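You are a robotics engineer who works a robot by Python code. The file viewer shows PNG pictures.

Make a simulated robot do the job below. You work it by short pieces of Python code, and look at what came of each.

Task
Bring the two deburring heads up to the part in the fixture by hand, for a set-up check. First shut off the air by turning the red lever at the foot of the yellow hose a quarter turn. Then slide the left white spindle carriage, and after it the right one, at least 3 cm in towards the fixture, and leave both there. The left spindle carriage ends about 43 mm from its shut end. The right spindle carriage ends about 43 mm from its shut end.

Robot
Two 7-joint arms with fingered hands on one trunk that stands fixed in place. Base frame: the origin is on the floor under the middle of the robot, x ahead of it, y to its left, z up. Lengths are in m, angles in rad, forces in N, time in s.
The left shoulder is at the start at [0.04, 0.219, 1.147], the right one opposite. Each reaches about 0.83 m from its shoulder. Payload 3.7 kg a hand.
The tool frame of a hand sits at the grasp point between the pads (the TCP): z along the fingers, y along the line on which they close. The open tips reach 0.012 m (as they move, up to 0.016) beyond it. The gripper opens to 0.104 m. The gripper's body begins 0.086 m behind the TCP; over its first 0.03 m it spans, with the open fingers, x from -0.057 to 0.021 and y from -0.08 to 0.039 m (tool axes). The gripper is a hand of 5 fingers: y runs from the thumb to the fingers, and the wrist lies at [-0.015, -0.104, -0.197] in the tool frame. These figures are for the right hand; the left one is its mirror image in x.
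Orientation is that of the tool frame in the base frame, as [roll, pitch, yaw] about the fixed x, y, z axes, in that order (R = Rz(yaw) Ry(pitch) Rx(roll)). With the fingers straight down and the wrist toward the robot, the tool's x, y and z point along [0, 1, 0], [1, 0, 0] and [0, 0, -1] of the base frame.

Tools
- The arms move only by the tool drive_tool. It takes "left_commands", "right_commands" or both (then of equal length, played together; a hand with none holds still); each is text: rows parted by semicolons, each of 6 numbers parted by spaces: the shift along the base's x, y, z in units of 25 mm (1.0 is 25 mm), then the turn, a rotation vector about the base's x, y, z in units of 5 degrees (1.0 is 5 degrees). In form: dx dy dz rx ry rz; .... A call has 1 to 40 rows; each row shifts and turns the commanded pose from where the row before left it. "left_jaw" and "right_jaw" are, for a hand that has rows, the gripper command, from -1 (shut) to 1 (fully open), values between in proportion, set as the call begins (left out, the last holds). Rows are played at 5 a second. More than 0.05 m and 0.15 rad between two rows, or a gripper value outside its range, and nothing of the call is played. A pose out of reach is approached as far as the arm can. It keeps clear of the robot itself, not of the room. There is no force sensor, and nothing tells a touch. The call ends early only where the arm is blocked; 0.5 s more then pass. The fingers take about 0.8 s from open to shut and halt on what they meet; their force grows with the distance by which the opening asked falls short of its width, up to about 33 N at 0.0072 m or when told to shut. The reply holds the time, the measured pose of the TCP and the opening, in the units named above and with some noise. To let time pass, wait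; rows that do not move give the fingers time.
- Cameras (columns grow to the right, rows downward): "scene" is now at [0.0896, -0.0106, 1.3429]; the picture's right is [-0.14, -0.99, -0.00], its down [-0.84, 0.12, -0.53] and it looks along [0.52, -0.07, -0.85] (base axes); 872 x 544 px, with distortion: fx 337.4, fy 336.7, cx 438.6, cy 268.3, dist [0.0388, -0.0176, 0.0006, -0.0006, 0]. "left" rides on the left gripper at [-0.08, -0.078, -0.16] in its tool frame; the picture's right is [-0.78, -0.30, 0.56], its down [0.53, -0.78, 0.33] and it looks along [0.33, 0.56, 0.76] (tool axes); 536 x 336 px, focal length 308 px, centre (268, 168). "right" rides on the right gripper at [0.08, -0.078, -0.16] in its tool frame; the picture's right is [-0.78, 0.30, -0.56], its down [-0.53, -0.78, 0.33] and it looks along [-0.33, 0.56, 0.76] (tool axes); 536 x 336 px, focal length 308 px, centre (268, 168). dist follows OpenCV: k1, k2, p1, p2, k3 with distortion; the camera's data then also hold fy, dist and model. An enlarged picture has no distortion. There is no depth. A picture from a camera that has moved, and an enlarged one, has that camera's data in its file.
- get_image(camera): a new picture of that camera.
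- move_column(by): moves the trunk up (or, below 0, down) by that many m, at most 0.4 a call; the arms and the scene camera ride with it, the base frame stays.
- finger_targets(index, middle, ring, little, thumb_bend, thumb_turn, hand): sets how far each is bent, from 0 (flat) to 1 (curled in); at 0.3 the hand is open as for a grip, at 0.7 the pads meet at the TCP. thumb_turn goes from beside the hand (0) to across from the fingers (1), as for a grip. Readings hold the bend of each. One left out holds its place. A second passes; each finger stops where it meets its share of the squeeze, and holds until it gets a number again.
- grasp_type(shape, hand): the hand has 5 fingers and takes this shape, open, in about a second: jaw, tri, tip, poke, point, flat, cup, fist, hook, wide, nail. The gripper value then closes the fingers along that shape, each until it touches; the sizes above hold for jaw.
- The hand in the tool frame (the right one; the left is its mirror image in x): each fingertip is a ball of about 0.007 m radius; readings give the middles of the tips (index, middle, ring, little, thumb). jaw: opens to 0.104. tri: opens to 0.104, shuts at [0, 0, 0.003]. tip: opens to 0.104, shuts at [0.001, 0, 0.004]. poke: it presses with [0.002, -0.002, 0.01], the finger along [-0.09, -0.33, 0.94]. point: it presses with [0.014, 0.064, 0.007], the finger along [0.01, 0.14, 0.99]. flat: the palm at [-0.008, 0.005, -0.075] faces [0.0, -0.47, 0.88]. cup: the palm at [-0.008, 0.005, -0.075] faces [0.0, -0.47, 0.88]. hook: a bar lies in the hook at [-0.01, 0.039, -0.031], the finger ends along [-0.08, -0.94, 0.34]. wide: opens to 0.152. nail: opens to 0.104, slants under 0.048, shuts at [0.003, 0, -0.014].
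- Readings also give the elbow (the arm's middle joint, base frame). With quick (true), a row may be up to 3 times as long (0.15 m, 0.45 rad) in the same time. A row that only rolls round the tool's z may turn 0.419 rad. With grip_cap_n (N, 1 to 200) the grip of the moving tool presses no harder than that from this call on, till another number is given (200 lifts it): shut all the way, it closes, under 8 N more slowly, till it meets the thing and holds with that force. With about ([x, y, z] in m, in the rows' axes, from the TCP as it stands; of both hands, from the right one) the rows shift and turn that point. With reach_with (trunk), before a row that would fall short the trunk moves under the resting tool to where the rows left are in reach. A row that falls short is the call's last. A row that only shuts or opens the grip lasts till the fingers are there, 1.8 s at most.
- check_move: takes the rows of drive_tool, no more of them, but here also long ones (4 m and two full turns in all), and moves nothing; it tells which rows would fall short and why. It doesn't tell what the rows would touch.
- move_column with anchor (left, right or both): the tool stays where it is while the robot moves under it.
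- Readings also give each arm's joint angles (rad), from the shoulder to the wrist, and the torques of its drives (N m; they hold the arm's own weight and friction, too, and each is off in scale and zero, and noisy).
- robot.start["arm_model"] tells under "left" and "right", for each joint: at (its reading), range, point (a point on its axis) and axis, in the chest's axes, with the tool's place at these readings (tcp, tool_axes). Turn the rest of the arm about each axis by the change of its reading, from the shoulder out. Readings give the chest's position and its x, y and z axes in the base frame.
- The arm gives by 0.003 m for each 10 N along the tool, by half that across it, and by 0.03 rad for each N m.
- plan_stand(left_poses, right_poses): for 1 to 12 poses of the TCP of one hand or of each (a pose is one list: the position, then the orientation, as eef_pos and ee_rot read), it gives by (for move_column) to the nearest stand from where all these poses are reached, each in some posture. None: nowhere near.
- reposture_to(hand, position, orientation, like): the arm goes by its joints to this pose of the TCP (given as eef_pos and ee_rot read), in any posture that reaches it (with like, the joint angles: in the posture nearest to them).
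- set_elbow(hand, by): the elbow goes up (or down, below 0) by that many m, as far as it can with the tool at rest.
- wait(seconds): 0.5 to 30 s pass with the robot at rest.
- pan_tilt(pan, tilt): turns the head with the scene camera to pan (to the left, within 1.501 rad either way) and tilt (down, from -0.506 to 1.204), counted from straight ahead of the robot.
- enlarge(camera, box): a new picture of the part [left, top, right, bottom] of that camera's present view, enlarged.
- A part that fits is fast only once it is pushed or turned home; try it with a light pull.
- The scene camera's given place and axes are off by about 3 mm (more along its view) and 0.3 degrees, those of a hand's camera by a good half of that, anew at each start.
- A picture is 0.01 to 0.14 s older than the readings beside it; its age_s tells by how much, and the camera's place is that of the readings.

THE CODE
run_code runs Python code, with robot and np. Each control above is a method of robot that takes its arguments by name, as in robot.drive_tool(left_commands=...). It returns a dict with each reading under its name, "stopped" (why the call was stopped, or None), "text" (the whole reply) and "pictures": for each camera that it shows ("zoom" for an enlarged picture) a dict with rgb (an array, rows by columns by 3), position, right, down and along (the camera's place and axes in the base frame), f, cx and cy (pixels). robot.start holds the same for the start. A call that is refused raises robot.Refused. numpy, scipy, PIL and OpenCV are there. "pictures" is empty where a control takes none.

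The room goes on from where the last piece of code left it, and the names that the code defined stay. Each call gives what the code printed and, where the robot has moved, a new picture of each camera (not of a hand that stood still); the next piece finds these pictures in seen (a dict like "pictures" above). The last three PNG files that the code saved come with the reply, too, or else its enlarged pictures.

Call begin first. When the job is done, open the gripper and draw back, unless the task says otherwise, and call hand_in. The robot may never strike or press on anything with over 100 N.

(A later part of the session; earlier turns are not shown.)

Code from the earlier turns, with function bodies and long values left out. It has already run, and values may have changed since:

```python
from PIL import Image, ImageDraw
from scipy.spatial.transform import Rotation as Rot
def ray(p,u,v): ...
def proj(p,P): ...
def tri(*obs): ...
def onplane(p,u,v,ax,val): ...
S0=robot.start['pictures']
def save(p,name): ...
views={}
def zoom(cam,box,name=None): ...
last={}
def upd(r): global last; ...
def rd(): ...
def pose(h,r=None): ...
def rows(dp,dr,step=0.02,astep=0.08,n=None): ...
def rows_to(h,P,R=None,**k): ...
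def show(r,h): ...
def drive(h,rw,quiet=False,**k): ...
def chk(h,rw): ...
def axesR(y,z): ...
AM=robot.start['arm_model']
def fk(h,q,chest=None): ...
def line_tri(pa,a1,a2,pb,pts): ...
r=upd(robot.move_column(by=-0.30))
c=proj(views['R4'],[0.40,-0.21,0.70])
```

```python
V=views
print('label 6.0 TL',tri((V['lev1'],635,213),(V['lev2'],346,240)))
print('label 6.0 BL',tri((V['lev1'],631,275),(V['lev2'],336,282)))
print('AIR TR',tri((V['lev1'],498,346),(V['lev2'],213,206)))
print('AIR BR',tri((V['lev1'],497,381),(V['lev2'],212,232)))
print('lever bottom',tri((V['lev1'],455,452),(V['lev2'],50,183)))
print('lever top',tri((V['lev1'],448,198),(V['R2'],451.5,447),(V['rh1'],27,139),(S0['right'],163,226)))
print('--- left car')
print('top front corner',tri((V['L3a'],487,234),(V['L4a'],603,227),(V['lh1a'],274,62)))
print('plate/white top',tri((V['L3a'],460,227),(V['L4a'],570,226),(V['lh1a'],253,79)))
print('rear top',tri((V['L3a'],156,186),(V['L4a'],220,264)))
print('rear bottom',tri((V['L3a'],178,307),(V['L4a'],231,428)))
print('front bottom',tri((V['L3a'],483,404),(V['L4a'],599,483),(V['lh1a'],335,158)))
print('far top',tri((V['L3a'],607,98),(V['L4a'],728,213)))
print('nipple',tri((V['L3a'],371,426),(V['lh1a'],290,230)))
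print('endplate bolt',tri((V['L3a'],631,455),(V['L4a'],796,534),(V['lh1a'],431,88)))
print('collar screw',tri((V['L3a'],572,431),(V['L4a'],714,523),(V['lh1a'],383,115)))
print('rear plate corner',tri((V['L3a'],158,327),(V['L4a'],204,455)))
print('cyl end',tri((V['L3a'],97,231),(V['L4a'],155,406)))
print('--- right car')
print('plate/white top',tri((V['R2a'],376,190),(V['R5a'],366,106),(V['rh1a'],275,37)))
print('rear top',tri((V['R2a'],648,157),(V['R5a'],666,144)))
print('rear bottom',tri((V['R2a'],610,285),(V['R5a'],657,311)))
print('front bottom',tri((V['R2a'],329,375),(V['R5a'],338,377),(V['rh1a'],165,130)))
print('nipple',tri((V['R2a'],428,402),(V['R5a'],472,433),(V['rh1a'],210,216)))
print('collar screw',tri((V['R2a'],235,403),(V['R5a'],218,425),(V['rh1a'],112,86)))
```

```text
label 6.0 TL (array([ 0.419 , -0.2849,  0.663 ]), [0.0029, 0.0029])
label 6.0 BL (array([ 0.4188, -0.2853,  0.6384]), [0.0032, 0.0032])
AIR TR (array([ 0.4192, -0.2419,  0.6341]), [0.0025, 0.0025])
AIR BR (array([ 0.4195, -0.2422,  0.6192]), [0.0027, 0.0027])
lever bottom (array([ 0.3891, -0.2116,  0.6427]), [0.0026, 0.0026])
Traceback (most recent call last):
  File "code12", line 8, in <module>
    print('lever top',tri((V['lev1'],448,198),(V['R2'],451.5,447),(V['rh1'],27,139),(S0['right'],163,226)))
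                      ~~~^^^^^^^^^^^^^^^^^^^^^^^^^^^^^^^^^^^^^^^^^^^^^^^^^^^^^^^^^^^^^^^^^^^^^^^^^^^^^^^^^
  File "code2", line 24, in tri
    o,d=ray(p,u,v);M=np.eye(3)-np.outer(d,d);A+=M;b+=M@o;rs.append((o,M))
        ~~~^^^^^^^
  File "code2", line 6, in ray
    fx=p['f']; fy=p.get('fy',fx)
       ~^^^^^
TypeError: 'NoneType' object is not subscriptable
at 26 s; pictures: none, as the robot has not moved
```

```python
print('lever top',tri((V['lev1'],448,198),(V['R2'],451.5,447),(S0['right'],163,226)))
print('--- left car')
print('top front corner',tri((V['L3a'],487,234),(V['L4a'],603,227),(V['lh1a'],274,62)))
print('plate/white top',tri((V['L3a'],460,227),(V['L4a'],570,226),(V['lh1a'],253,79)))
print('rear top',tri((V['L3a'],156,186),(V['L4a'],220,264)))
print('rear bottom',tri((V['L3a'],178,307),(V['L4a'],231,428)))
print('front bottom',tri((V['L3a'],483,404),(V['L4a'],599,483),(V['lh1a'],335,158)))
print('far top',tri((V['L3a'],607,98),(V['L4a'],728,213)))
print('nipple',tri((V['L3a'],371,426),(V['lh1a'],290,230)))
print('endplate bolt',tri((V['L3a'],631,455),(V['L4a'],796,534),(V['lh1a'],431,88)))
print('collar screw',tri((V['L3a'],572,431),(V['L4a'],714,523),(V['lh1a'],383,115)))
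print('rear plate corner',tri((V['L3a'],158,327),(V['L4a'],204,455)))
print('cyl end',tri((V['L3a'],97,231),(V['L4a'],155,406)))
print('--- right car')
print('plate/white top',tri((V['R2a'],376,190),(V['R5a'],366,106),(V['rh1a'],275,37)))
print('rear top',tri((V['R2a'],648,157),(V['R5a'],666,144)))
print('rear bottom',tri((V['R2a'],610,285),(V['R5a'],657,311)))
print('front bottom',tri((V['R2a'],329,375),(V['R5a'],338,377),(V['rh1a'],165,130)))
print('nipple',tri((V['R2a'],428,402),(V['R5a'],472,433),(V['rh1a'],210,216)))
print('collar screw',tri((V['R2a'],235,403),(V['R5a'],218,425),(V['rh1a'],112,86)))
```

```text
lever top (array([ 0.3929, -0.2115,  0.7324]), [0.0016, 0.0031, 0.0045])
--- left car
top front corner (array([0.5326, 0.2271, 1.0958]), [0.0017, 0.0008, 0.0011])
plate/white top (array([0.5338, 0.2462, 1.0955]), [0.0011, 0.0005, 0.0007])
rear top (array([0.5367, 0.4921, 1.0671]), [0.0009, 0.0009])
rear bottom (array([0.5379, 0.4955, 0.959 ]), [0.0001, 0.0001])
front bottom (array([0.5358, 0.2306, 0.9589]), [0.001, 0.0012, 0.0019])
far top (array([0.7647, 0.2294, 1.0968]), [0.0004, 0.0004])
nipple (array([0.5185, 0.3102, 0.9231]), [0.0005, 0.0005])
endplate bolt (array([0.5478, 0.1269, 0.9441]), [0.0012, 0.0007, 0.0006])
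collar screw (array([0.56  , 0.1726, 0.938 ]), [0.0004, 0.0003, 0.0002])
rear plate corner (array([0.5278, 0.511 , 0.9411]), [0.0001, 0.0001])
cyl end (array([0.6259, 0.6706, 0.9372]), [0.0005, 0.0005])
--- right car
plate/white top (array([ 0.5373, -0.4183,  1.093 ]), [0.0025, 0.0029, 0.0051])
rear top (array([ 0.5382, -0.6586,  1.0674]), [0.0009, 0.0009])
rear bottom (array([ 0.5386, -0.6603,  0.96  ]), [0.0005, 0.0005])
front bottom (array([ 0.5378, -0.4015,  0.9573]), [0.0022, 0.0023, 0.0044])
nipple (array([ 0.5249, -0.4848,  0.9144]), [0.0025, 0.0017, 0.004])
collar screw (array([ 0.5624, -0.344 ,  0.9361]), [0.0022, 0.0026, 0.0045])
at 26 s; pictures: none, as the robot has not moved
```

```python
for x in (0.400,0.404): print('hub',onplane(V['lev1'],414,386,0,x),onplane(V['lev2'],97,137,0,x))
for uv in [(413,195),(445,171),(460,172),(485,203),(445,228),(443,457),(480,440)]: print(uv,onplane(V['lev1'],*uv,2,0.733),onplane(V['lev1'],*uv,0,0.385))
print('block',onplane(V['lev1'],187,357,0,0.419),onplane(V['lev1'],195,508,0,0.419),onplane(V['lev1'],828,88,0,0.419))
from scipy.optimize import least_squares
def ik(h,P,R,q0,chest,w=0.02):
    rg=np.array(AM[h]['range']);mid=rg.mean(1);half=(rg[:,1]-rg[:,0])/2
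    q0=np.clip(q0,rg[:,0]+1e-3,rg[:,1]-1e-3)
    def f(q):
        t,Rt,pts,_=fk(h,q,chest)
        return np.r_[(t-P)*10,(Rot.from_matrix(Rt)*R.inv()).as_rotvec()*3,w*((q-mid)/half)**3]
    s=least_squares(f,q0,bounds=(rg[:,0],rg[:,1]),max_nfev=80)
    return s.x,np.linalg.norm(s.fun[:6]),np.minimum(s.x-rg[:,0],rg[:,1]-s.x).min()
piv=np.array([0.393,-0.2115,0.65])
def levpose(ang,tilt,rad=0.06,yaw=0):
    t=np.radians(tilt)
    R0=Rot.from_euler('z',yaw,degrees=True)*axesR([0,1,0],[np.cos(t),0,-np.sin(t)])
    Rx=Rot.from_euler('x',ang,degrees=True)
    return piv+Rx.apply([0,0,rad]),Rx*R0
np.set_printoptions(precision=3,suppress=True,linewidth=150)
for cz in (0.95,1.05):
  for tilt in (0,30):
    q=np.array(last['right_joint angles'])
    for ang in (90,45,0):
        P,R=levpose(ang,tilt);q,e,m=ik('right',P,R,q,[0,0,cz]);pts=fk('right',q,[0,0,cz])[2]
        print(cz,tilt,ang,q,round(e,3),round(m,2),'elb',pts[3],'wr',pts[5])
```

```text
hub [ 0.4    -0.2043  0.6637] [ 0.4    -0.2172  0.6575]
hub [ 0.404  -0.2064  0.6582] [ 0.404  -0.2142  0.6509]
(413, 195) [ 0.3975 -0.203   0.733 ] [ 0.385  -0.1963  0.7475]
(445, 171) [ 0.4007 -0.2132  0.733 ] [ 0.385  -0.2044  0.751 ]
(460, 172) [ 0.3987 -0.2161  0.733 ] [ 0.385  -0.2083  0.7488]
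(485, 203) [ 0.3874 -0.2164  0.733 ] [ 0.385  -0.2149  0.7359]
(445, 228) [ 0.3851 -0.2045  0.733 ] [ 0.385  -0.2045  0.7331]
(443, 457) [ 0.3316 -0.1744  0.733 ] [ 0.385  -0.2043  0.6536]
(480, 440) [ 0.3316 -0.183   0.733 ] [ 0.385  -0.2149  0.6535]
block [ 0.419  -0.1522  0.6842] [ 0.419  -0.1507  0.6282] [ 0.419  -0.3465  0.685 ]
0.95 0 90 [ 2.195  2.566 -2.566  2.192 -2.862 -0.535 -2.681] 2.001 0.0 elb [-0.162 -0.4    0.785] wr [ 0.125 -0.431  0.734]
0.95 0 45 [ 2.17   2.154 -2.566  2.186 -2.862 -0.5   -3.002] 1.684 0.0 elb [-0.088 -0.489  0.844] wr [ 0.194 -0.437  0.782]
0.95 0 0 [ 2.362  1.228 -2.566  2.513 -2.862  0.527 -3.002] 1.9 0.0 elb [ 0.133 -0.513  1.023] wr [ 0.26  -0.267  0.926]
0.95 30 90 [-0.225  0.804 -0.468  1.481 -2.624 -1.273 -2.956] 0.0 0.05 elb [ 0.006 -0.441  0.726] wr [ 0.23  -0.383  0.545]
0.95 30 45 [-0.555  1.224 -0.008  1.961 -2.862 -0.65  -3.002] 0.473 0.0 elb [-0.001 -0.517  0.849] wr [ 0.251 -0.429  0.727]
0.95 30 0 [-0.698  1.866  0.296  2.44  -2.862  0.297 -3.002] 0.654 0.0 elb [ 0.116 -0.52   1.014] wr [ 0.263 -0.301  0.885]
1.05 0 90 [ 2.125  2.566 -2.566  2.114 -2.862 -0.572 -2.669] 2.654 0.0 elb [-0.173 -0.4    0.9  ] wr [ 0.103 -0.446  0.814]
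1.05 0 45 [ 2.046  2.102 -2.566  2.096 -2.862 -0.567 -3.002] 2.281 0.0 elb [-0.088 -0.497  0.967] wr [ 0.181 -0.459  0.857]
1.05 0 0 [ 1.993  1.112 -2.382  2.396 -2.862  0.584 -3.002] 2.43 0.0 elb [ 0.184 -0.497  1.101] wr [ 0.286 -0.251  0.977]
1.05 30 90 [ 0.074  0.655 -0.882  0.917 -2.523 -1.624 -2.956] 0.0 0.05 elb [ 0.071 -0.399  0.792] wr [ 0.23  -0.383  0.545]
1.05 30 45 [-0.092  1.141 -0.59   1.594 -2.862 -0.869 -3.002] 0.818 0.0 elb [ 0.042 -0.502  0.908] wr [ 0.271 -0.446  0.732]
1.05 30 0 [ 1.864  1.178 -2.443  2.24  -2.862  0.288 -3.002] 1.136 0.0 elb [ 0.171 -0.506  1.075] wr [ 0.302 -0.294  0.921]
at 26 s; pictures: none, as the robot has not moved
```

```python
piv=np.array([0.393,-0.2105,0.656])
rng=np.random.default_rng(0)
def multi(h,P,R,chest,n=10):
    rg=np.array(AM[h]['range']);out=[]
    for i in range(n):
        q0=np.array(last[h+'_joint angles']) if i==0 else rng.uniform(rg[:,0],rg[:,1])
        q,e,m=ik(h,P,R,q0,chest,w=0.05)
        if e<0.02 and not any(np.abs(q-o[0]).max()<0.3 for o in out): out.append((q,e,m))
    return out
import time;t0=time.time()
def orient(pitch,yaw,roll=0):
    # pitch: tool z below the horizontal; roll 0: tool y up/forward
    return Rot.from_euler('z',yaw,degrees=True)*Rot.from_euler('y',pitch,degrees=True)*Rot.from_euler('x',roll,degrees=True)*axesR([0,0,1],[1,0,0])
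for (pitch,yaw,roll) in [(40,0,0),(40,20,0),(40,0,45),(30,0,90),(30,0,-45),(30,0,-90)]:
    print('---',pitch,yaw,roll)
    for q,e,m in multi('right',np.array([0.39,-0.23,0.70]),orient(pitch,yaw,roll),[0,0,1.05],n=8):
        pts=fk('right',q,[0,0,1.05])[2];print(q,round(m,2),'elb',pts[3],'wr',pts[5])
print(time.time()-t0)
```

```text
--- 40 0 0
[-0.209  0.94  -0.809  2.123  1.853  0.987 -1.231] 0.39 elb [ 0.011 -0.466  0.854] wr [ 0.172 -0.245  0.747]
[-0.584 -0.002  0.097  2.122 -1.772  0.087  1.821] 0.39 elb [-0.119 -0.22   0.775] wr [ 0.172 -0.245  0.746]
--- 40 20 0
[-0.559  0.621 -0.075  2.039 -2.803 -0.144 -3.002] 0.0 elb [-0.081 -0.402  0.821] wr [ 0.19  -0.319  0.747]
[-0.525  0.186  0.222  2.039  1.763 -0.46  -1.509] 0.47 elb [-0.1   -0.281  0.772] wr [ 0.19  -0.319  0.747]
[-0.045  1.192 -0.968  2.039  1.587  0.771 -0.767] 0.47 elb [ 0.044 -0.507  0.918] wr [ 0.19  -0.319  0.747]
[-0.549  0.698 -0.136  2.039  0.807  0.19  -0.29 ] 0.47 elb [-0.072 -0.42   0.832] wr [ 0.19  -0.319  0.747]
--- 40 0 45
[ 2.967  2.491  2.344  2.144  2.054  1.384 -0.986] 0.0 elb [ 0.007 -0.399  0.792] wr [ 0.184 -0.167  0.762]
[-0.387  0.403 -0.493  2.144  1.949  1.084 -1.133] 0.37 elb [-0.056 -0.334  0.771] wr [ 0.185 -0.167  0.762]
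[-0.399  0.381 -0.472  2.144 -1.2   -1.059  1.998] 0.37 elb [-0.06  -0.328  0.769] wr [ 0.185 -0.167  0.762]
--- 30 0 90
[-0.339  0.144 -0.445  2.135  2.049  1.302 -0.685] 0.38 elb [-0.049 -0.255  0.747] wr [ 0.212 -0.126  0.786]
[-0.363  0.089 -0.403  2.135 -1.114 -1.244  2.426] 0.38 elb [-0.056 -0.239  0.748] wr [ 0.212 -0.126  0.786]
--- 30 0 -45
[-0.149  1.148 -0.847  2.038  1.429  0.677 -1.346] 0.48 elb [ 0.031 -0.501  0.907] wr [ 0.188 -0.315  0.744]
[ 0.099  1.209 -1.154  2.038 -1.634 -0.797  1.777] 0.48 elb [ 0.06  -0.508  0.923] wr [ 0.188 -0.314  0.744]
--- 30 0 -90
[ 1.529 -0.182  2.566  2.151  2.443  1.974 -1.134] 0.0 elb [ 0.352 -0.172  1.021] wr [ 0.227 -0.335  0.812]
7.899089097976685
at 26 s; pictures: none, as the robot has not moved
```

```python
r=upd(robot.move_column(by=0.20,anchor='right'));show(r,'right');show(r,'left')
rw=rows_to('right',[0.30,-0.40,0.76],orient(40,10,-20),step=0.02,astep=0.06)
chk('right',rw)
```

```text
stopped: None | t 30.0 right [0.2779, -0.4489, 0.8263] [-3.14, -0.001, 1.57] w 0.1037 
  q [1.251, 2.15, -1.485, 2.325, -1.738, 0.689, -2.864] elbow [-0.1067, -0.4947, 1.0985] 
  tq [0.08, 4.63, 6.9, -0.43, 0.0, -0.65, -0.01] chest [-0.002, 0.0, 1.0455]
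stopped: None | t 30.0 left [0.2773, 0.2989, 1.1018] [-3.139, 0.0, 1.572] w 0.1039 
  q [2.274, 1.349, -1.15, 2.236, 1.89, -1.934, 0.951] elbow [0.1057, 0.5229, 1.1091] 
  tq [4.89, -9.92, 4.8, -4.93, -0.83, 0.49, -0.13] chest [-0.002, 0.0, 1.0455]
every row is in reach
right fingertips at the last pose, as now bent (base frame): [[0.33, -0.369, 0.798], [0.338, -0.383, 0.802], [0.341, -0.399, 0.809], [0.331, -0.416, 0.824], [0.269, -0.426, 0.716]]
at 30 s; pictures: scene, left
```

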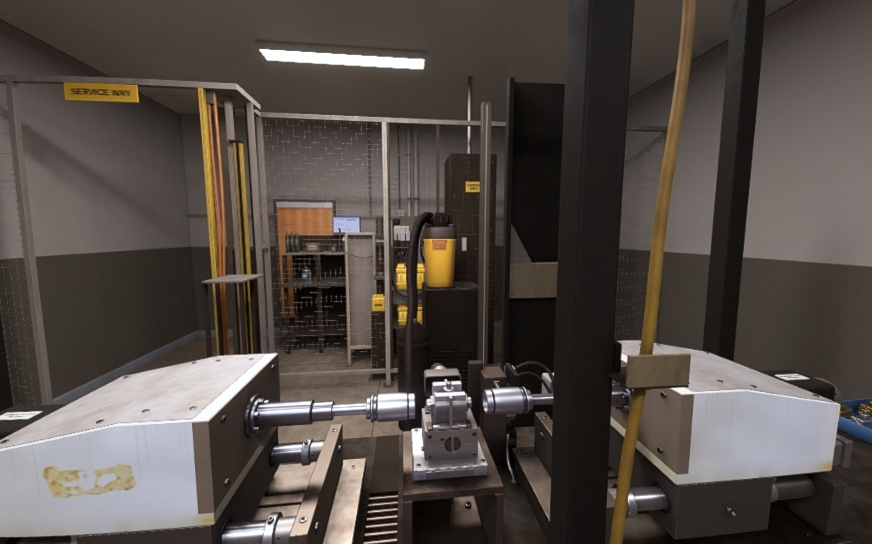

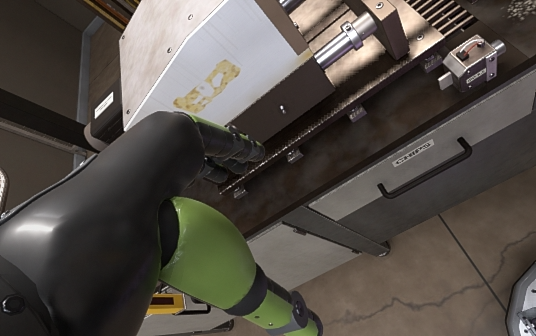

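```python
robot.pan_tilt(pan=-0.6,tilt=0.95)
r=drive('right',rw)
r=upd(robot.grasp_type(shape='poke',hand='right'));print(r['right_fingertips'],r['right_bend'])
```

```text
stopped: None | t 35.4 right [0.2999, -0.3996, 0.7598] [2.293, 0.265, 1.977] w 0.1037 
  q [1.726, 2.157, -2.527, 2.021, -2.588, -0.651, -3.032] elbow [-0.1197, -0.4895, 1.0033] 
  tq [-1.87, -2.23, 5.89, 2.85, 0.32, -1.04, 0.17] chest [-0.0011, -0.0002, 1.0466]
[[0.0003, 0.0121, 0.0065], [-0.008, -0.0034, -0.0417], [-0.0252, -0.0074, -0.0521], [-0.0372, -0.0084, -0.0559], [0.036, 0.0402, -0.03]] [0.61, 0.9, 0.93, 0.92, 0.0, 0.09]
at 37 s; pictures: scene, right
```

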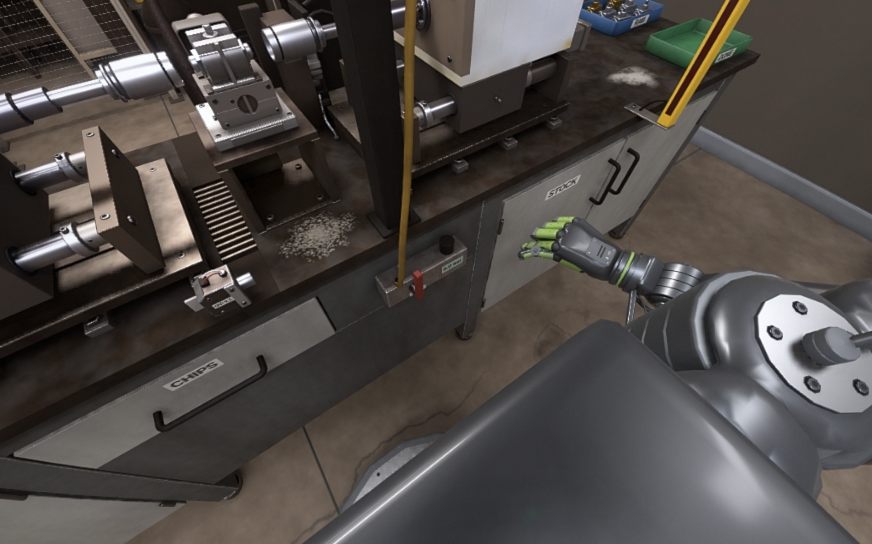

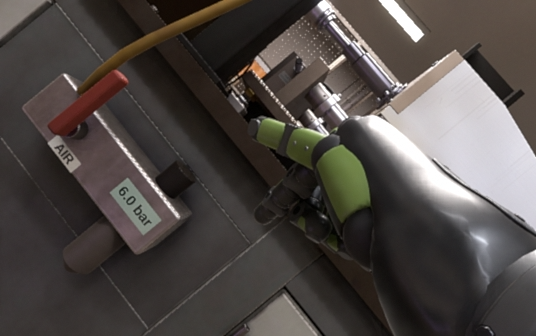

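```python
r=rd();print(r['right_fingertips'],r['right_bend'])
zoom('right',[10,50,202,170],'lev3')
def seq(h,poses,**k):
    p,r=pose(h);out=[]
    for P,R in poses:
        P=np.array(P,float);R=R if R is not None else r
        out+=rows(P-p,(R*r.inv()).as_rotvec(),**k);p,r=P,R
    return out
for o in [(40,0,0),(55,0,0),(55,15,0),(40,10,20),(55,10,20)]:
    R=orient(*o);print('==',o)
    chk('right',seq('right',[([0.33,-0.3,0.76],R),([0.33,-0.18,0.75],R),([0.39,-0.18,0.715],R),([0.39,-0.24,0.71],R),([0.39,-0.27,0.665],R)],step=0.03,astep=0.1))
```

```text
[[0.0041, -0.009, -0.0011], [-0.0097, -0.004, -0.0468], [-0.0243, -0.0069, -0.0545], [-0.0384, -0.0087, -0.0611], [0.0153, 0.0108, -0.0378]] [0.74, 0.93, 0.95, 0.96, 1.0, 0.87]
== (40, 0, 0)
right hand would fall short: row 1, 2, 3, 4, 5, 6, 7, 8, 9, 10, 11, 12, 13, 18 (row 1: joint 3, 7 at its end (1 is at the shoulder); short by 0.011 m and 0.052 rad; another posture of the arm reaches the last pose; with reach_with the robot looks for a place from which the rows are in reach)
right fingertips at the last pose, as now bent (base frame): [[0.383, -0.266, 0.658], [0.351, -0.279, 0.692], [0.343, -0.295, 0.695], [0.337, -0.308, 0.697], [0.367, -0.254, 0.696]]
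== (55, 0, 0)
right hand would fall short: row 2, 3, 4, 5, 6, 7, 8, 9, 10, 11, 12, 13, 14, 19 (row 2: joint 3, 7 at its end (1 is at the shoulder); short by 0.01 m and 0.052 rad; another posture of the arm reaches the last pose; with reach_with the robot looks for a place from which the rows are in reach)
right fingertips at the last pose, as now bent (base frame): [[0.382, -0.266, 0.66], [0.36, -0.279, 0.701], [0.353, -0.295, 0.706], [0.347, -0.308, 0.709], [0.376, -0.254, 0.701]]
== (55, 15, 0)
right hand would fall short: row 2, 3, 4, 5, 6, 7, 8, 9, 10, 11, 12 (row 2: joint 3, 7 at its end (1 is at the shoulder); short by 0.007 m and 0.017 rad; another posture of the arm reaches the last pose; with reach_with the robot looks for a place from which the rows are in reach)
right fingertips at the last pose, as now bent (base frame): [[0.381, -0.269, 0.66], [0.363, -0.287, 0.701], [0.36, -0.304, 0.706], [0.358, -0.318, 0.709], [0.372, -0.258, 0.701]]
== (40, 10, 20)
right hand would fall short: row 1, 2, 3, 4, 5, 6, 7, 8, 9, 10, 11, 12, 13, 14, 15, 20 (row 1: joint 3, 7 at its end (1 is at the shoulder); short by 0.005 m and 0.035 rad; another posture of the arm reaches the last pose; with reach_with the robot looks for a place from which the rows are in reach)
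right fingertips at the last pose, as now bent (base frame): [[0.383, -0.265, 0.66], [0.351, -0.284, 0.689], [0.342, -0.3, 0.688], [0.335, -0.313, 0.687], [0.368, -0.262, 0.7]]
== (55, 10, 20)
right hand would fall short: row 2, 3, 4, 5, 6, 7, 8, 9, 10, 11, 12, 13, 14, 15, 16, 21 (row 2: joint 3, 7 at its end (1 is at the shoulder); short by 0.007 m and 0.052 rad; another posture of the arm reaches the last pose; with reach_with the robot looks for a place from which the rows are in reach)
right fingertips at the last pose, as now bent (base frame): [[0.382, -0.265, 0.661], [0.359, -0.283, 0.699], [0.35, -0.299, 0.701], [0.344, -0.312, 0.702], [0.378, -0.261, 0.704]]
at 38 s; pictures: scene, 060_zoom.png
```

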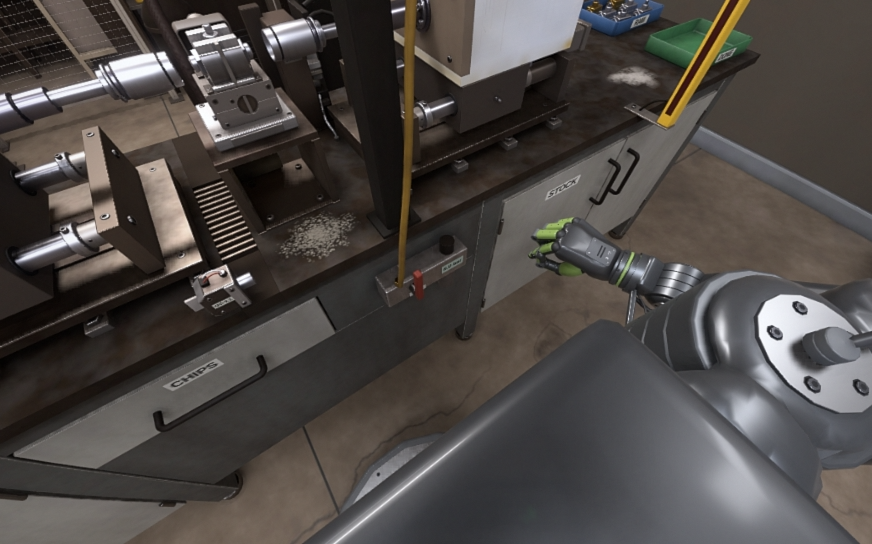

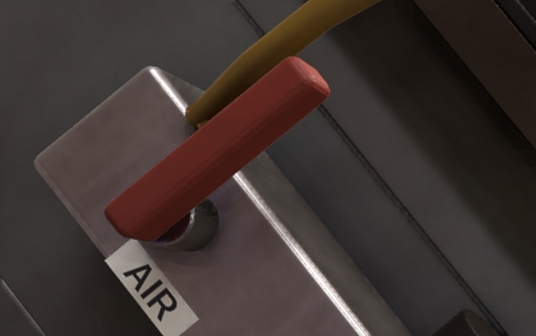

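```python
def sweep(h,qa,qb,chest=None,n=21):
    sx=1 if h=='right' else -1
    allp=[]
    for s in np.linspace(0,1,n):
        t,Rt,pts,_=fk(h,(1-s)*np.array(qa)+s*np.array(qb),chest)
        allp.append([t,t+Rt@[0.08*sx,-0.078,-0.16],pts[3],pts[5]])
    a=np.array(allp)
    for i,nm in enumerate(['tcp','cam','elbow','wrist']): print('  ',nm,a[:,i].min(0),a[:,i].max(0))
ch=last['chest position']
Pm=np.array([0.15,-0.62,0.68]);Rm=orient(55,-10,-20)
qa,e,m=ik('right',Pm,Rm,np.array(last['right_joint angles']),ch);print(qa,e,m)
qb,e,m=ik('right',Pm,Rm,np.array([-0.2,0.94,-0.8,2.12,1.85,0.99,-1.23]),ch,w=0.05);print(qb,e,m)
sweep('right',qa,qb)
rw=rows_to('right',Pm,Rm,step=0.03);chk('right',rw)
```

```text
[ 1.634  2.198 -2.566  1.365 -2.638 -0.944 -2.694] 0.0004383188202490375 2.0650148258027912e-13
[-0.232  1.645 -1.64   1.366  1.515  1.549  0.057] 0.0006144292968981909 0.45785882465318295
   tcp [ 0.023 -0.778  0.627] [ 0.15  -0.591  0.695]
   cam [-0.074 -0.783  0.744] [ 0.067 -0.542  0.873]
   elbow [-0.138 -0.536  1.02 ] [ 0.037 -0.481  1.112]
   wrist [-0.048 -0.68   0.788] [-0.001 -0.636  0.867]
every row is in reach
right fingertips at the last pose, as now bent (base frame): [[0.141, -0.618, 0.675], [0.12, -0.625, 0.718], [0.115, -0.64, 0.726], [0.112, -0.653, 0.732], [0.134, -0.598, 0.713]]
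at 38 s; pictures: scene
```

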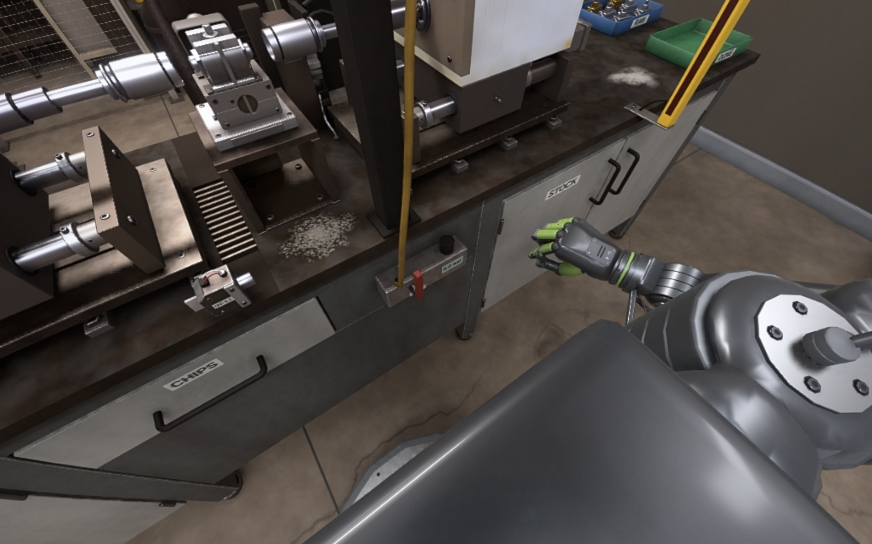

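```python
robot.pan_tilt(pan=-1.45,tilt=0.6)
p=robot.get_image(camera='scene')['pictures']['scene']
for P in ([0.15,-0.62,0.68],[0.0,-0.8,0.65],[0,-0.8,0],[0,-1.5,0]): print(proj(p,P))
```

```text
[414.451 347.309]
[479.993 310.548]
[468.722 438.694]
[474.441 314.853]
at 39 s; pictures: scene
```

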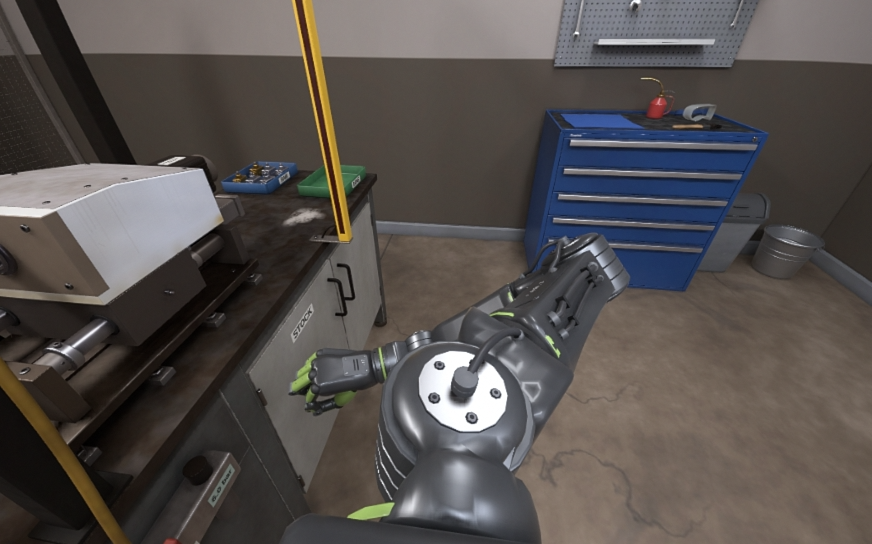

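```python
r=drive('right',rw)
try:
    r=upd(robot.reposture_to(hand='right',position=list(Pm),orientation=list(Rm.as_euler('xyz')),like=[float(x) for x in qb]));show(r,'right')
except robot.Refused as e: print('refused',e)
```

```text
stopped: None | t 41.6 right [0.1491, -0.6205, 0.6802] [2.557, 0.198, 1.686] w 0.0001 
  q [1.607, 2.196, -2.555, 1.379, -2.616, -0.949, -2.709] elbow [-0.1355, -0.4821, 1.0221] 
  tq [-4.37, -0.88, 5.45, -0.44, 0.71, -0.81, 0.08] chest [-0.0017, -0.0005, 1.0441]
stopped: None | t 47.5 right [0.1493, -0.6202, 0.6802] [2.56, 0.198, 1.687] w 0.0001 
  q [-0.155, 1.653, -1.714, 1.377, 1.506, 1.546, 0.052] elbow [0.0387, -0.536, 1.0526] 
  tq [-0.06, 18.78, -0.48, -2.39, 0.31, 1.1, 0.16] chest [0.0002, -0.0011, 1.0457]
at 47 s; pictures: scene, right
```

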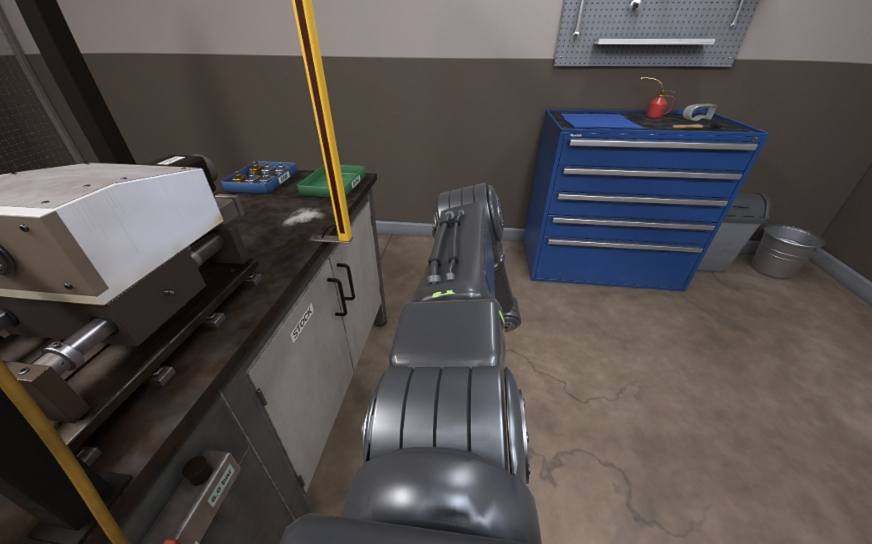

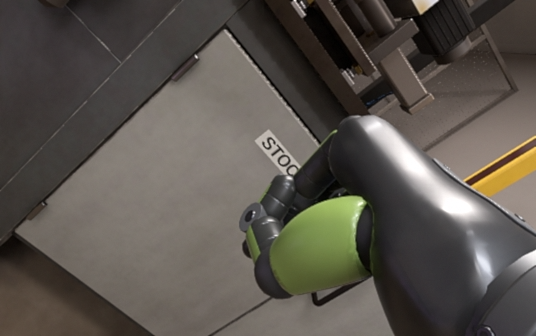

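```python
robot.pan_tilt(pan=-0.6,tilt=0.95)
def levposeB(ang,tilt,rad=0.06,sgn=1,yaw=0):
    t=np.radians(tilt)
    R0=Rot.from_euler('z',yaw,degrees=True)*axesR([0,sgn,0],[np.cos(t),0,-np.sin(t)])
    Rx=Rot.from_euler('x',ang,degrees=True)
    return piv+Rx.apply([0,0,rad]),Rx*R0
for sgn in (1,-1):
  for tilt in (0,20):
    for d in (1,-1):
        P0,R0=levposeB(0,tilt,sgn=sgn)
        ps=[([0.30,-0.35,0.72],orient(30,0,-45*sgn)),(P0-[0.07,0,0],R0)]+[levposeB(d*a,tilt,sgn=sgn) for a in (0,30,60,90)]
        print('==',sgn,tilt,d)
        t=robot.check_move(right_commands=';'.join(seq('right',ps,step=0.06,astep=0.2)))['text'];print(t.split('\n')[0], len(seq('right',ps,step=0.06,astep=0.2)))
```

```text
== 1 0 1
every row is in reach 22
== 1 0 -1
every row is in reach 22
== 1 20 1
every row is in reach 22
== 1 20 -1
right hand would fall short: row 17, 18, 19, 20, 21, 22 (row 17: joint 3, 7 at its end (1 is at the shoulder); short by 0.003 m and 0.07 rad; another posture of the arm reaches the last pose; with reach_with the robot looks for a place from which the rows are in reach) 22
== -1 0 1
every row is in reach 22
== -1 0 -1
every row is in reach 22
== -1 20 1
every row is in reach 22
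== -1 20 -1
every row is in reach 22
at 49 s; pictures: scene
```

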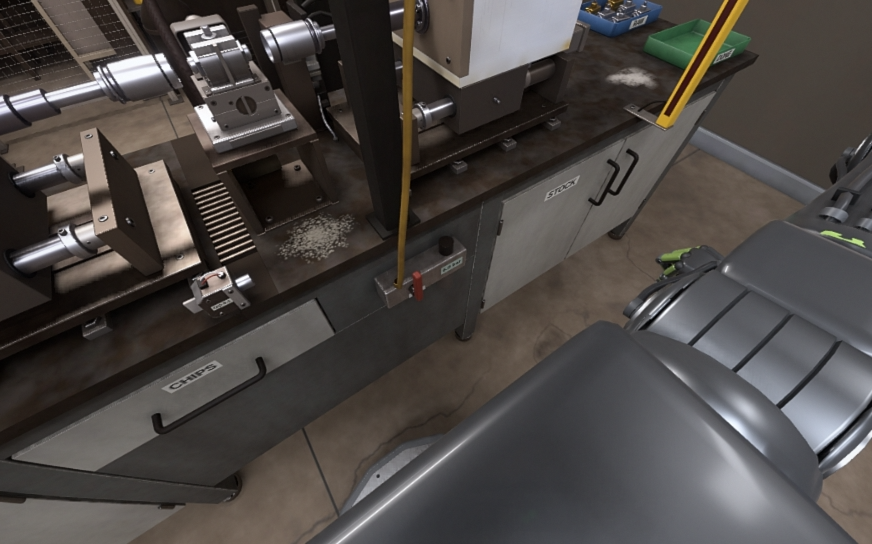

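```python
r=upd(robot.grasp_type(shape='tri',hand='right'))
P0,R0=levposeB(0,0,rad=0.056)
r=drive('right',seq('right',[([0.29,-0.35,0.72],orient(30,0,-45)),(P0-[0.075,0,0],R0)],step=0.025,astep=0.08),right_jaw=0.0)
print(r['right_fingertips'],r['right_bend'])
V['pre_r']=robot.get_image(camera='right')['pictures']['right']
V['pre_s']=robot.get_image(camera='scene')['pictures']['scene']
c=proj(V['pre_s'],[0.36,-0.21,0.70]);zoom('scene',[c[0]-72,c[1]-45,c[0]+73,c[1]+45],'pre_sz')
c=proj(V['pre_r'],[0.39,-0.21,0.70]);zoom('right',[c[0]-128,c[1]-80,c[0]+128,c[1]+80],'pre_rz')
```

```text
stopped: None | t 56.1 right [0.3165, -0.2107, 0.7122] [2.574, 1.569, 2.57] w 0.0513 
  q [0.058, 1.255, -1.349, 2.084, 1.194, 0.902, -2.176] elbow [0.05, -0.5129, 0.931] 
  tq [2.99, 10.44, 3.04, 4.47, -0.54, 0.99, 0.19] chest [-0.0005, 0.0, 1.0452]
[[0.0085, 0.0333, 0.0037], [-0.0093, 0.0321, 0.0047], [-0.0243, -0.0069, -0.0545], [-0.0368, -0.0085, -0.0627], [-0.0001, -0.0327, 0.0026]] [0.5, 0.5, 0.95, 0.96, 0.51, 1.0]
at 56 s; pictures: scene, right, 089_zoom.png, 090_zoom.png
```

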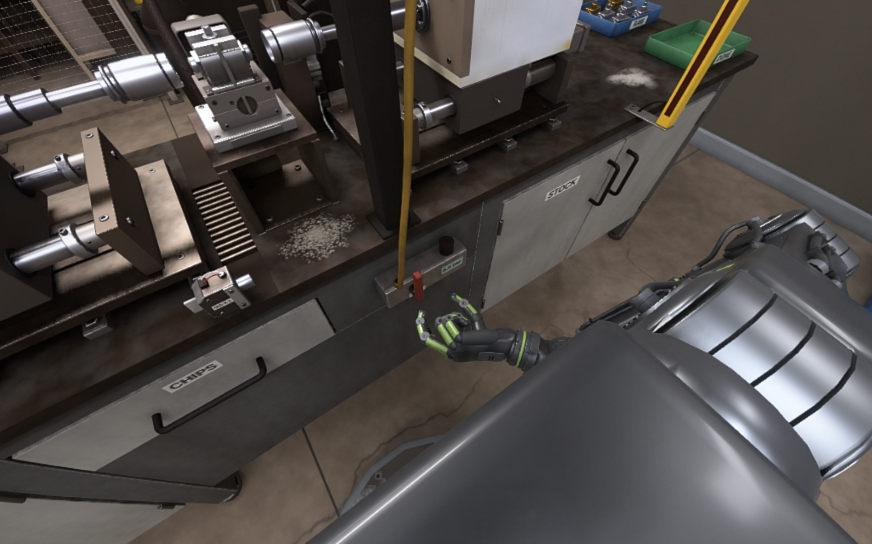

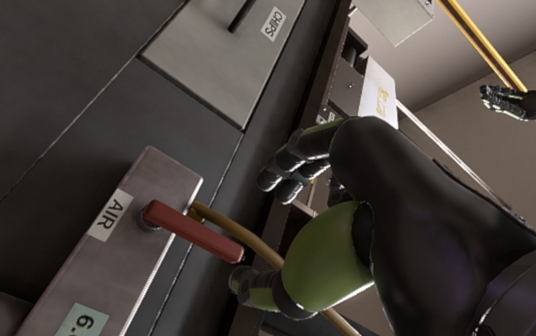

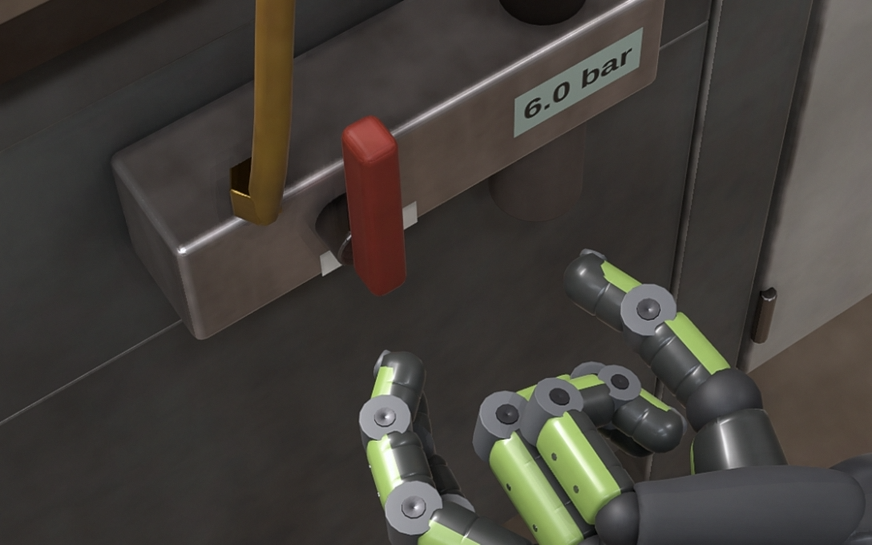

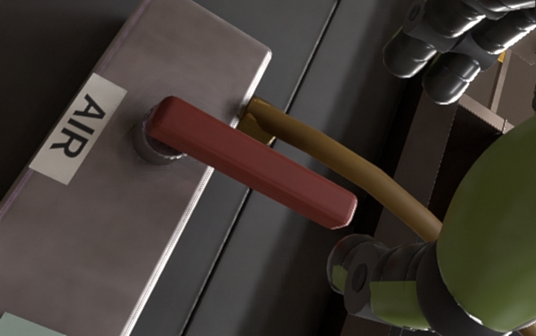

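```python
import warnings;warnings.filterwarnings('ignore')
def tips(h,r=None):
    r=r or last;p,R=pose(h,r);return p+R.apply(np.array(r[h+'_fingertips']))
def overlay(p,segs=(),balls=(),scale=1):
    im=Image.fromarray(p['rgb']);d=ImageDraw.Draw(im)
    for a,b in segs: d.line([tuple(proj(p,a)),tuple(proj(p,b))],fill=(0,255,255),width=1)
    for c,rad in balls:
        u,v=proj(p,c);s=rad*p['f']/((c-p['position'])@p['along']);d.ellipse([u-s,v-s,u+s,v+s],outline=(255,255,0))
    return im
def boxsegs(lo,hi,f=lambda x:x):
    import itertools
    cs=[np.array(c) for c in itertools.product(*zip(lo,hi))]
    return [(f(a),f(b)) for i,a in enumerate(cs) for b in cs[i+1:] if (a!=b).sum()==1]
print('AIR TR',tri((V['pre_sz'],416,201),(V['lev1'],498,346)),tri((V['pre_rz'],68,185),(V['lev2'],213,206)),tri((V['pre_rz'],68,185),(V['pre_sz'],416,201)))
print('AIR TL',tri((V['pre_rz'],127,90),(V['lev3'],136,240)))
print('block TL',tri((V['pre_rz'],271,53),(V['lev3'],150,67),(V['pre_sz'],182,250),(V['lev1'],187,357)))
print('top',tri((V['pre_rz'],347,209),(V['lev3'],313,76),(V['pre_sz'],370,138),(V['lev1'],448,198)))
sg=boxsegs([0.385,-0.217,0.648],[0.401,-0.204,0.735])+[(piv-[0.02,0,0],piv+[0.026,0,0])]
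bl=[(t,0.007) for t in tips('right')]
overlay(V['pre_sz'],sg,bl).save('a.png')
im=Image.new('RGB',(1072,336));im.paste(overlay(V['pre_rz'],sg,bl),(0,0));im.paste(overlay(V['lev3'],sg),(536,0));im.save('b.png')
```

```text
AIR TR (array([ 0.422, -0.242,  0.634]), [0.0005, 0.0005]) (array([ 0.411, -0.243,  0.643]), [0.0023, 0.0023]) (array([ 0.418, -0.239,  0.643]), [0.0007, 0.0007])
AIR TL (array([ 0.415, -0.203,  0.641]), [0.0029, 0.0029])
block TL (array([ 0.42 , -0.153,  0.684]), [0.0024, 0.0025, 0.0014, 0.0012])
top (array([ 0.393, -0.21 ,  0.735]), [0.0031, 0.0037, 0.0009, 0.0014])
at 56 s; pictures: a.png, b.png
```

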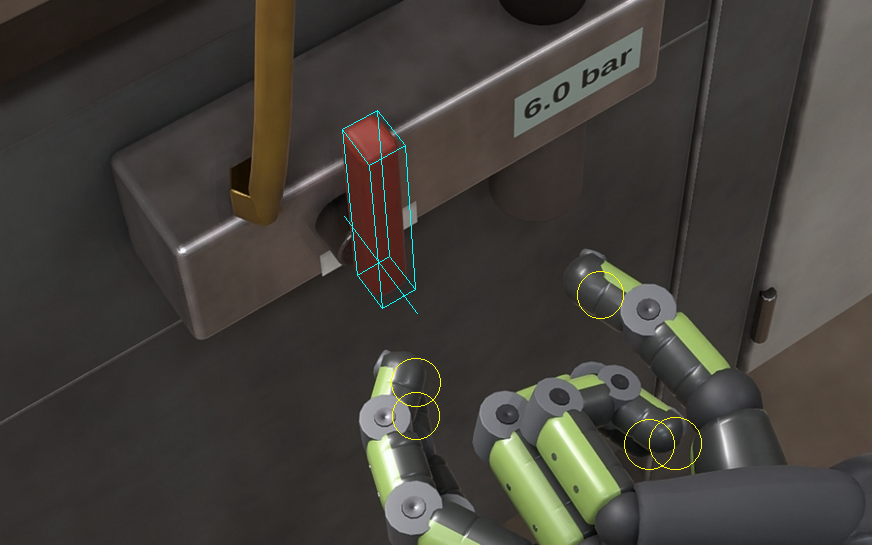

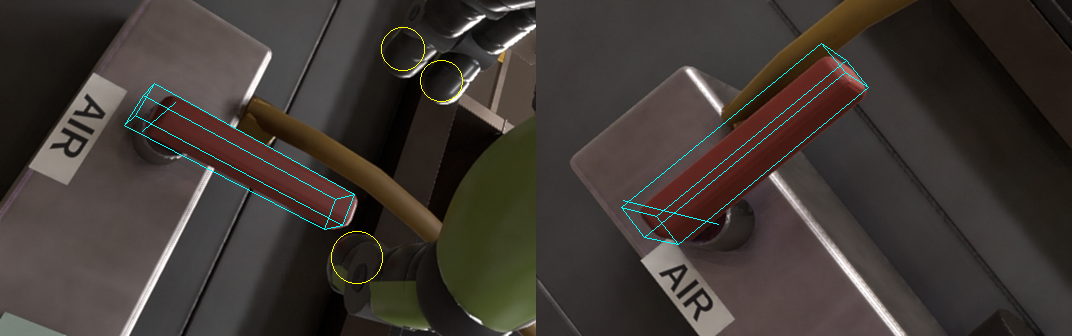

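```python
def corr(p,e):
    B=np.c_[p['right'],p['down'],p['along']]
    q=dict(p);q['position']=p['position']+B@e[:3]
    B2=B@Rot.from_rotvec(e[3:]).as_matrix();q['right'],q['down'],q['along']=B2.T
    return q
camof={'pre_rz':'right','lev2':'right','lev3':'right','rh1a':'right','lh1a':'left'}
T=tips('right')
OB={'bTL':[('pre_rz',271,53),('lev3',150,67),('pre_sz',182,250),('lev1',187,357)],
'bBL':[('lev3',35,164),('pre_sz',199,338),('lev1',195,508)],
'aTL':[('pre_rz',127,90),('lev3',136,240),('pre_sz',320,258),('lev1',366,406)],
'aBL':[('pre_rz',94,72),('lev3',106,260),('pre_sz',323,276),('lev1',367,441)],
'aTR':[('pre_rz',68,185),('lev2',213,206),('pre_sz',416,201),('lev1',498,346),('lev3',198,320)],
'aBR':[('pre_rz',30,166),('lev2',212,232),('pre_sz',417,221),('lev1',497,381)],
'6TL':[('lev1',635,213),('lev2',346,240),('pre_sz',514,99)],
'6BL':[('lev1',631,275),('lev2',336,282),('pre_sz',514,138)],
'ltop':[('pre_rz',347,209),('lev3',313,76),('pre_sz',370,138),('lev1',448,198)],
'Rpw':[('R2a',376,190),('R5a',366,106),('rh1a',275,37)],
'Rfb':[('R2a',329,375),('R5a',338,377),('rh1a',165,130)],
'Rcs':[('R2a',235,403),('R5a',218,425),('rh1a',112,86)],
'Lpw':[('L3a',460,227),('L4a',570,226),('lh1a',253,79)],
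'Lcs':[('L3a',572,431),('L4a',714,523),('lh1a',383,115)],
'Leb':[('L3a',631,455),('L4a',796,534),('lh1a',431,88)]}
KN=[(T[4],'pre_sz',586,276),(T[1],'pre_sz',402,372),(T[1],'pre_rz',446,82),(T[0],'pre_rz',405,56)]
def BA():
    names=list(OB);X0=np.array([tri(*[(V[n],u,v) for n,u,v in OB[k]])[0] for k in names])
    ci={'scene':0,'right':1,'left':2}
    def f(x):
        E=x[:18].reshape(3,6);X=x[18:].reshape(-1,3);res=[]
        cv={}
        def g(n):
            if n not in cv: cv[n]=corr(V[n],E[ci[camof.get(n,'scene')]])
            return cv[n]
        def one(P,n,u,v,s):
            p=g(n);d=(P-p['position'])@p['along'];res.extend((proj(p,P)-[u,v])*d/p['f']/s)
        for k,P in zip(names,X):
            for n,u,v in OB[k]: one(P,n,u,v,0.001)
        for P,n,u,v in KN: one(P,n,u,v,0.0015)
        sg=np.array([0.003,0.003,0.005,0.0052,0.0052,0.0052])
        return np.r_[res,E[0]/sg,E[1]/(0.6*sg),E[2]/(0.6*sg)]
    s=least_squares(f,np.r_[np.zeros(18),X0.ravel()],x_scale=0.001)
    print('rms',np.sqrt((s.fun**2).mean()))
    E=s.x[:18].reshape(3,6);print(E*1000)
    for k,P in zip(names,s.x[18:].reshape(-1,3)): print(k,(P*1000).round(1))
    return {k:E[i] for k,i in ci.items()}
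EC=BA()
def C(n): return corr(V[n],EC[camof.get(n,'scene')])
```

```text
rms 0.40987699037652553
[[ 0.866  1.326  2.181 -3.555  4.863  1.444]
 [-1.254 -1.485 -3.712 -0.114 -0.678  2.893]
 [ 1.018 -0.239 -0.987  0.337  1.583  0.626]]
bTL [ 415.5 -153.8  683.5]
bBL [ 416.5 -152.9  626. ]
aTL [ 413.9 -201.3  639.2]
aBL [ 413.6 -201.1  625.9]
aTR [ 413.6 -240.9  639.8]
aBR [ 413.6 -240.9  625.9]
6TL [ 413.4 -282.9  668.2]
6BL [ 413.4 -283.2  643.9]
ltop [ 388.7 -210.8  733.5]
Rpw [ 533.  -417.7 1092.2]
Rfb [ 533.1 -400.5  957.5]
Rcs [ 556.9 -343.2  937.1]
Lpw [ 536.9  244.1 1091.6]
Lcs [561.6 169.7 934.4]
Leb [549.  123.9 940.8]
at 56 s; pictures: none, as the robot has not moved
```

```python
piv=np.array([0.388,-0.211,0.656])
def circ(c,rad,n=16): 
    P=[np.array(c)+rad*np.array([0,np.cos(a),np.sin(a)]) for a in np.linspace(0,2*np.pi,n+1)];return list(zip(P[:-1],P[1:]))
sg=boxsegs([0.380,-0.217,0.651],[0.396,-0.205,0.735])+circ([0.4136,*piv[1:]],0.01)+circ([0.398,*piv[1:]],0.009)
overlay(C('lev1'),sg).save('a.png')
im=Image.new('RGB',(1072,672));im.paste(overlay(C('pre_rz'),sg,bl),(0,0));im.paste(overlay(C('lev3'),sg),(536,0));im.paste(overlay(C('lev2'),sg),(0,336));im.save('b.png')
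```

```text
at 56 s; pictures: a.png, b.png
```

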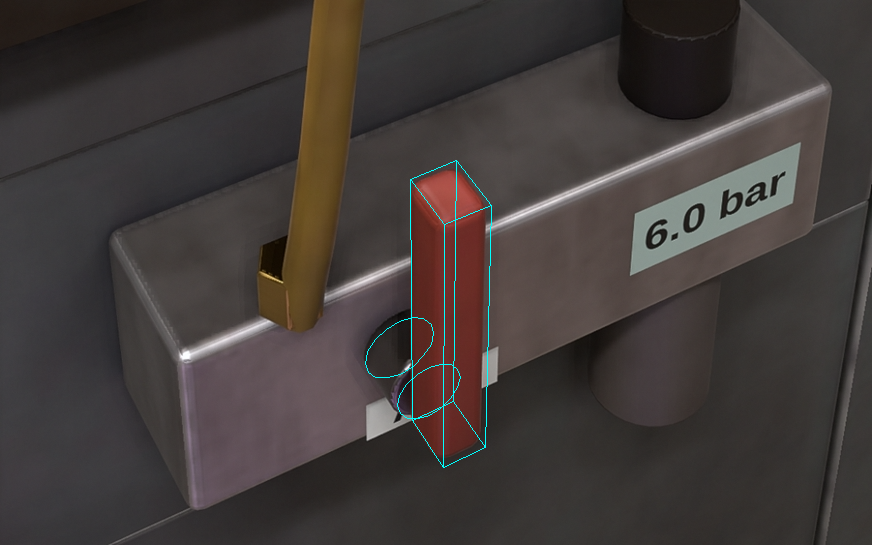

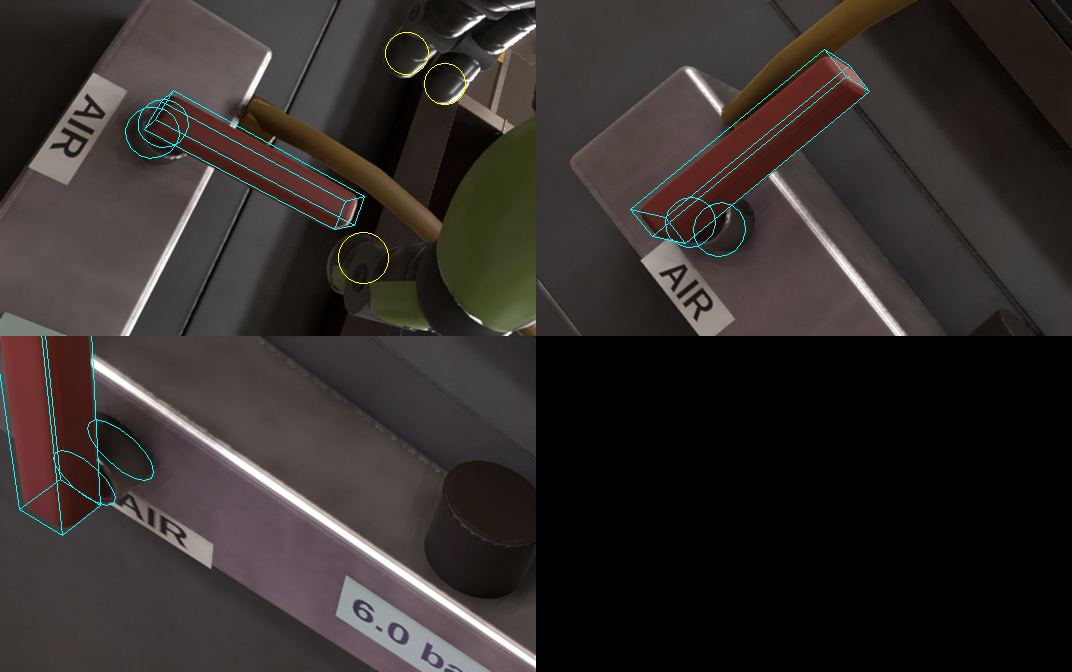

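```python
piv=np.array([0.386,-0.211,0.660])
P0,R0=levposeB(0,0,rad=0.053)
r=drive('right',rows_to('right',P0,R0,step=0.01))
def look(name,ctr=(0.39,-0.225,0.69),cams=('scene','right')):
    for cam in cams:
        p=robot.get_image(camera=cam)['pictures'][cam];c=proj(p,ctr)
        hw,hh=(72,45) if cam=='scene' else (128,80)
        H,W=p['rgb'].shape[:2];u=np.clip(c[0],hw,W-hw);v=np.clip(c[1],hh,H-hh)
        n=name+'_'+cam;zoom(cam,[u-hw,v-hh,u+hw,v+hh],n);camof[n]=cam
look('g0',cams=('scene',))
r=drive('right',['0 0 0 0 0 0']*5,right_jaw=-1,grip_cap_n=14)
print(r['right_fingertips'],r['right_bend'])
look('g1')
```

```text
stopped: None | t 57.9 right [0.3874, -0.2105, 0.7116] [0.627, 1.565, 0.631] w 0.0513 
  q [0.19, 1.194, -1.267, 1.988, 1.223, 0.745, -2.058] elbow [0.0723, -0.5065, 0.9169] 
  tq [3.86, 9.74, 4.22, 4.63, -0.26, 1.03, 0.1] chest [-0.0001, 0.0, 1.0452]
stopped: None | t 60.8 right [0.3872, -0.2097, 0.7132] [1.38, 1.569, 1.388] w 0.0083 
  q [0.19, 1.194, -1.267, 1.991, 1.223, 0.744, -2.058] elbow [0.0723, -0.5065, 0.9169] 
  tq [4.17, 11.37, 4.64, 3.31, 0.05, 1.26, 0.05] chest [-0.0001, 0.0005, 1.0452]
[[0.0085, 0.011, 0.0038], [-0.0085, 0.0109, 0.0043], [-0.025, -0.0069, -0.0643], [-0.0359, -0.0072, -0.0687], [0.0006, -0.0129, 0.0027]] [0.66, 0.67, 1.0, 1.0, 0.66, 1.0]
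at 61 s; pictures: scene, right, 094_zoom.png, 097_zoom.png, 099_zoom.png
```

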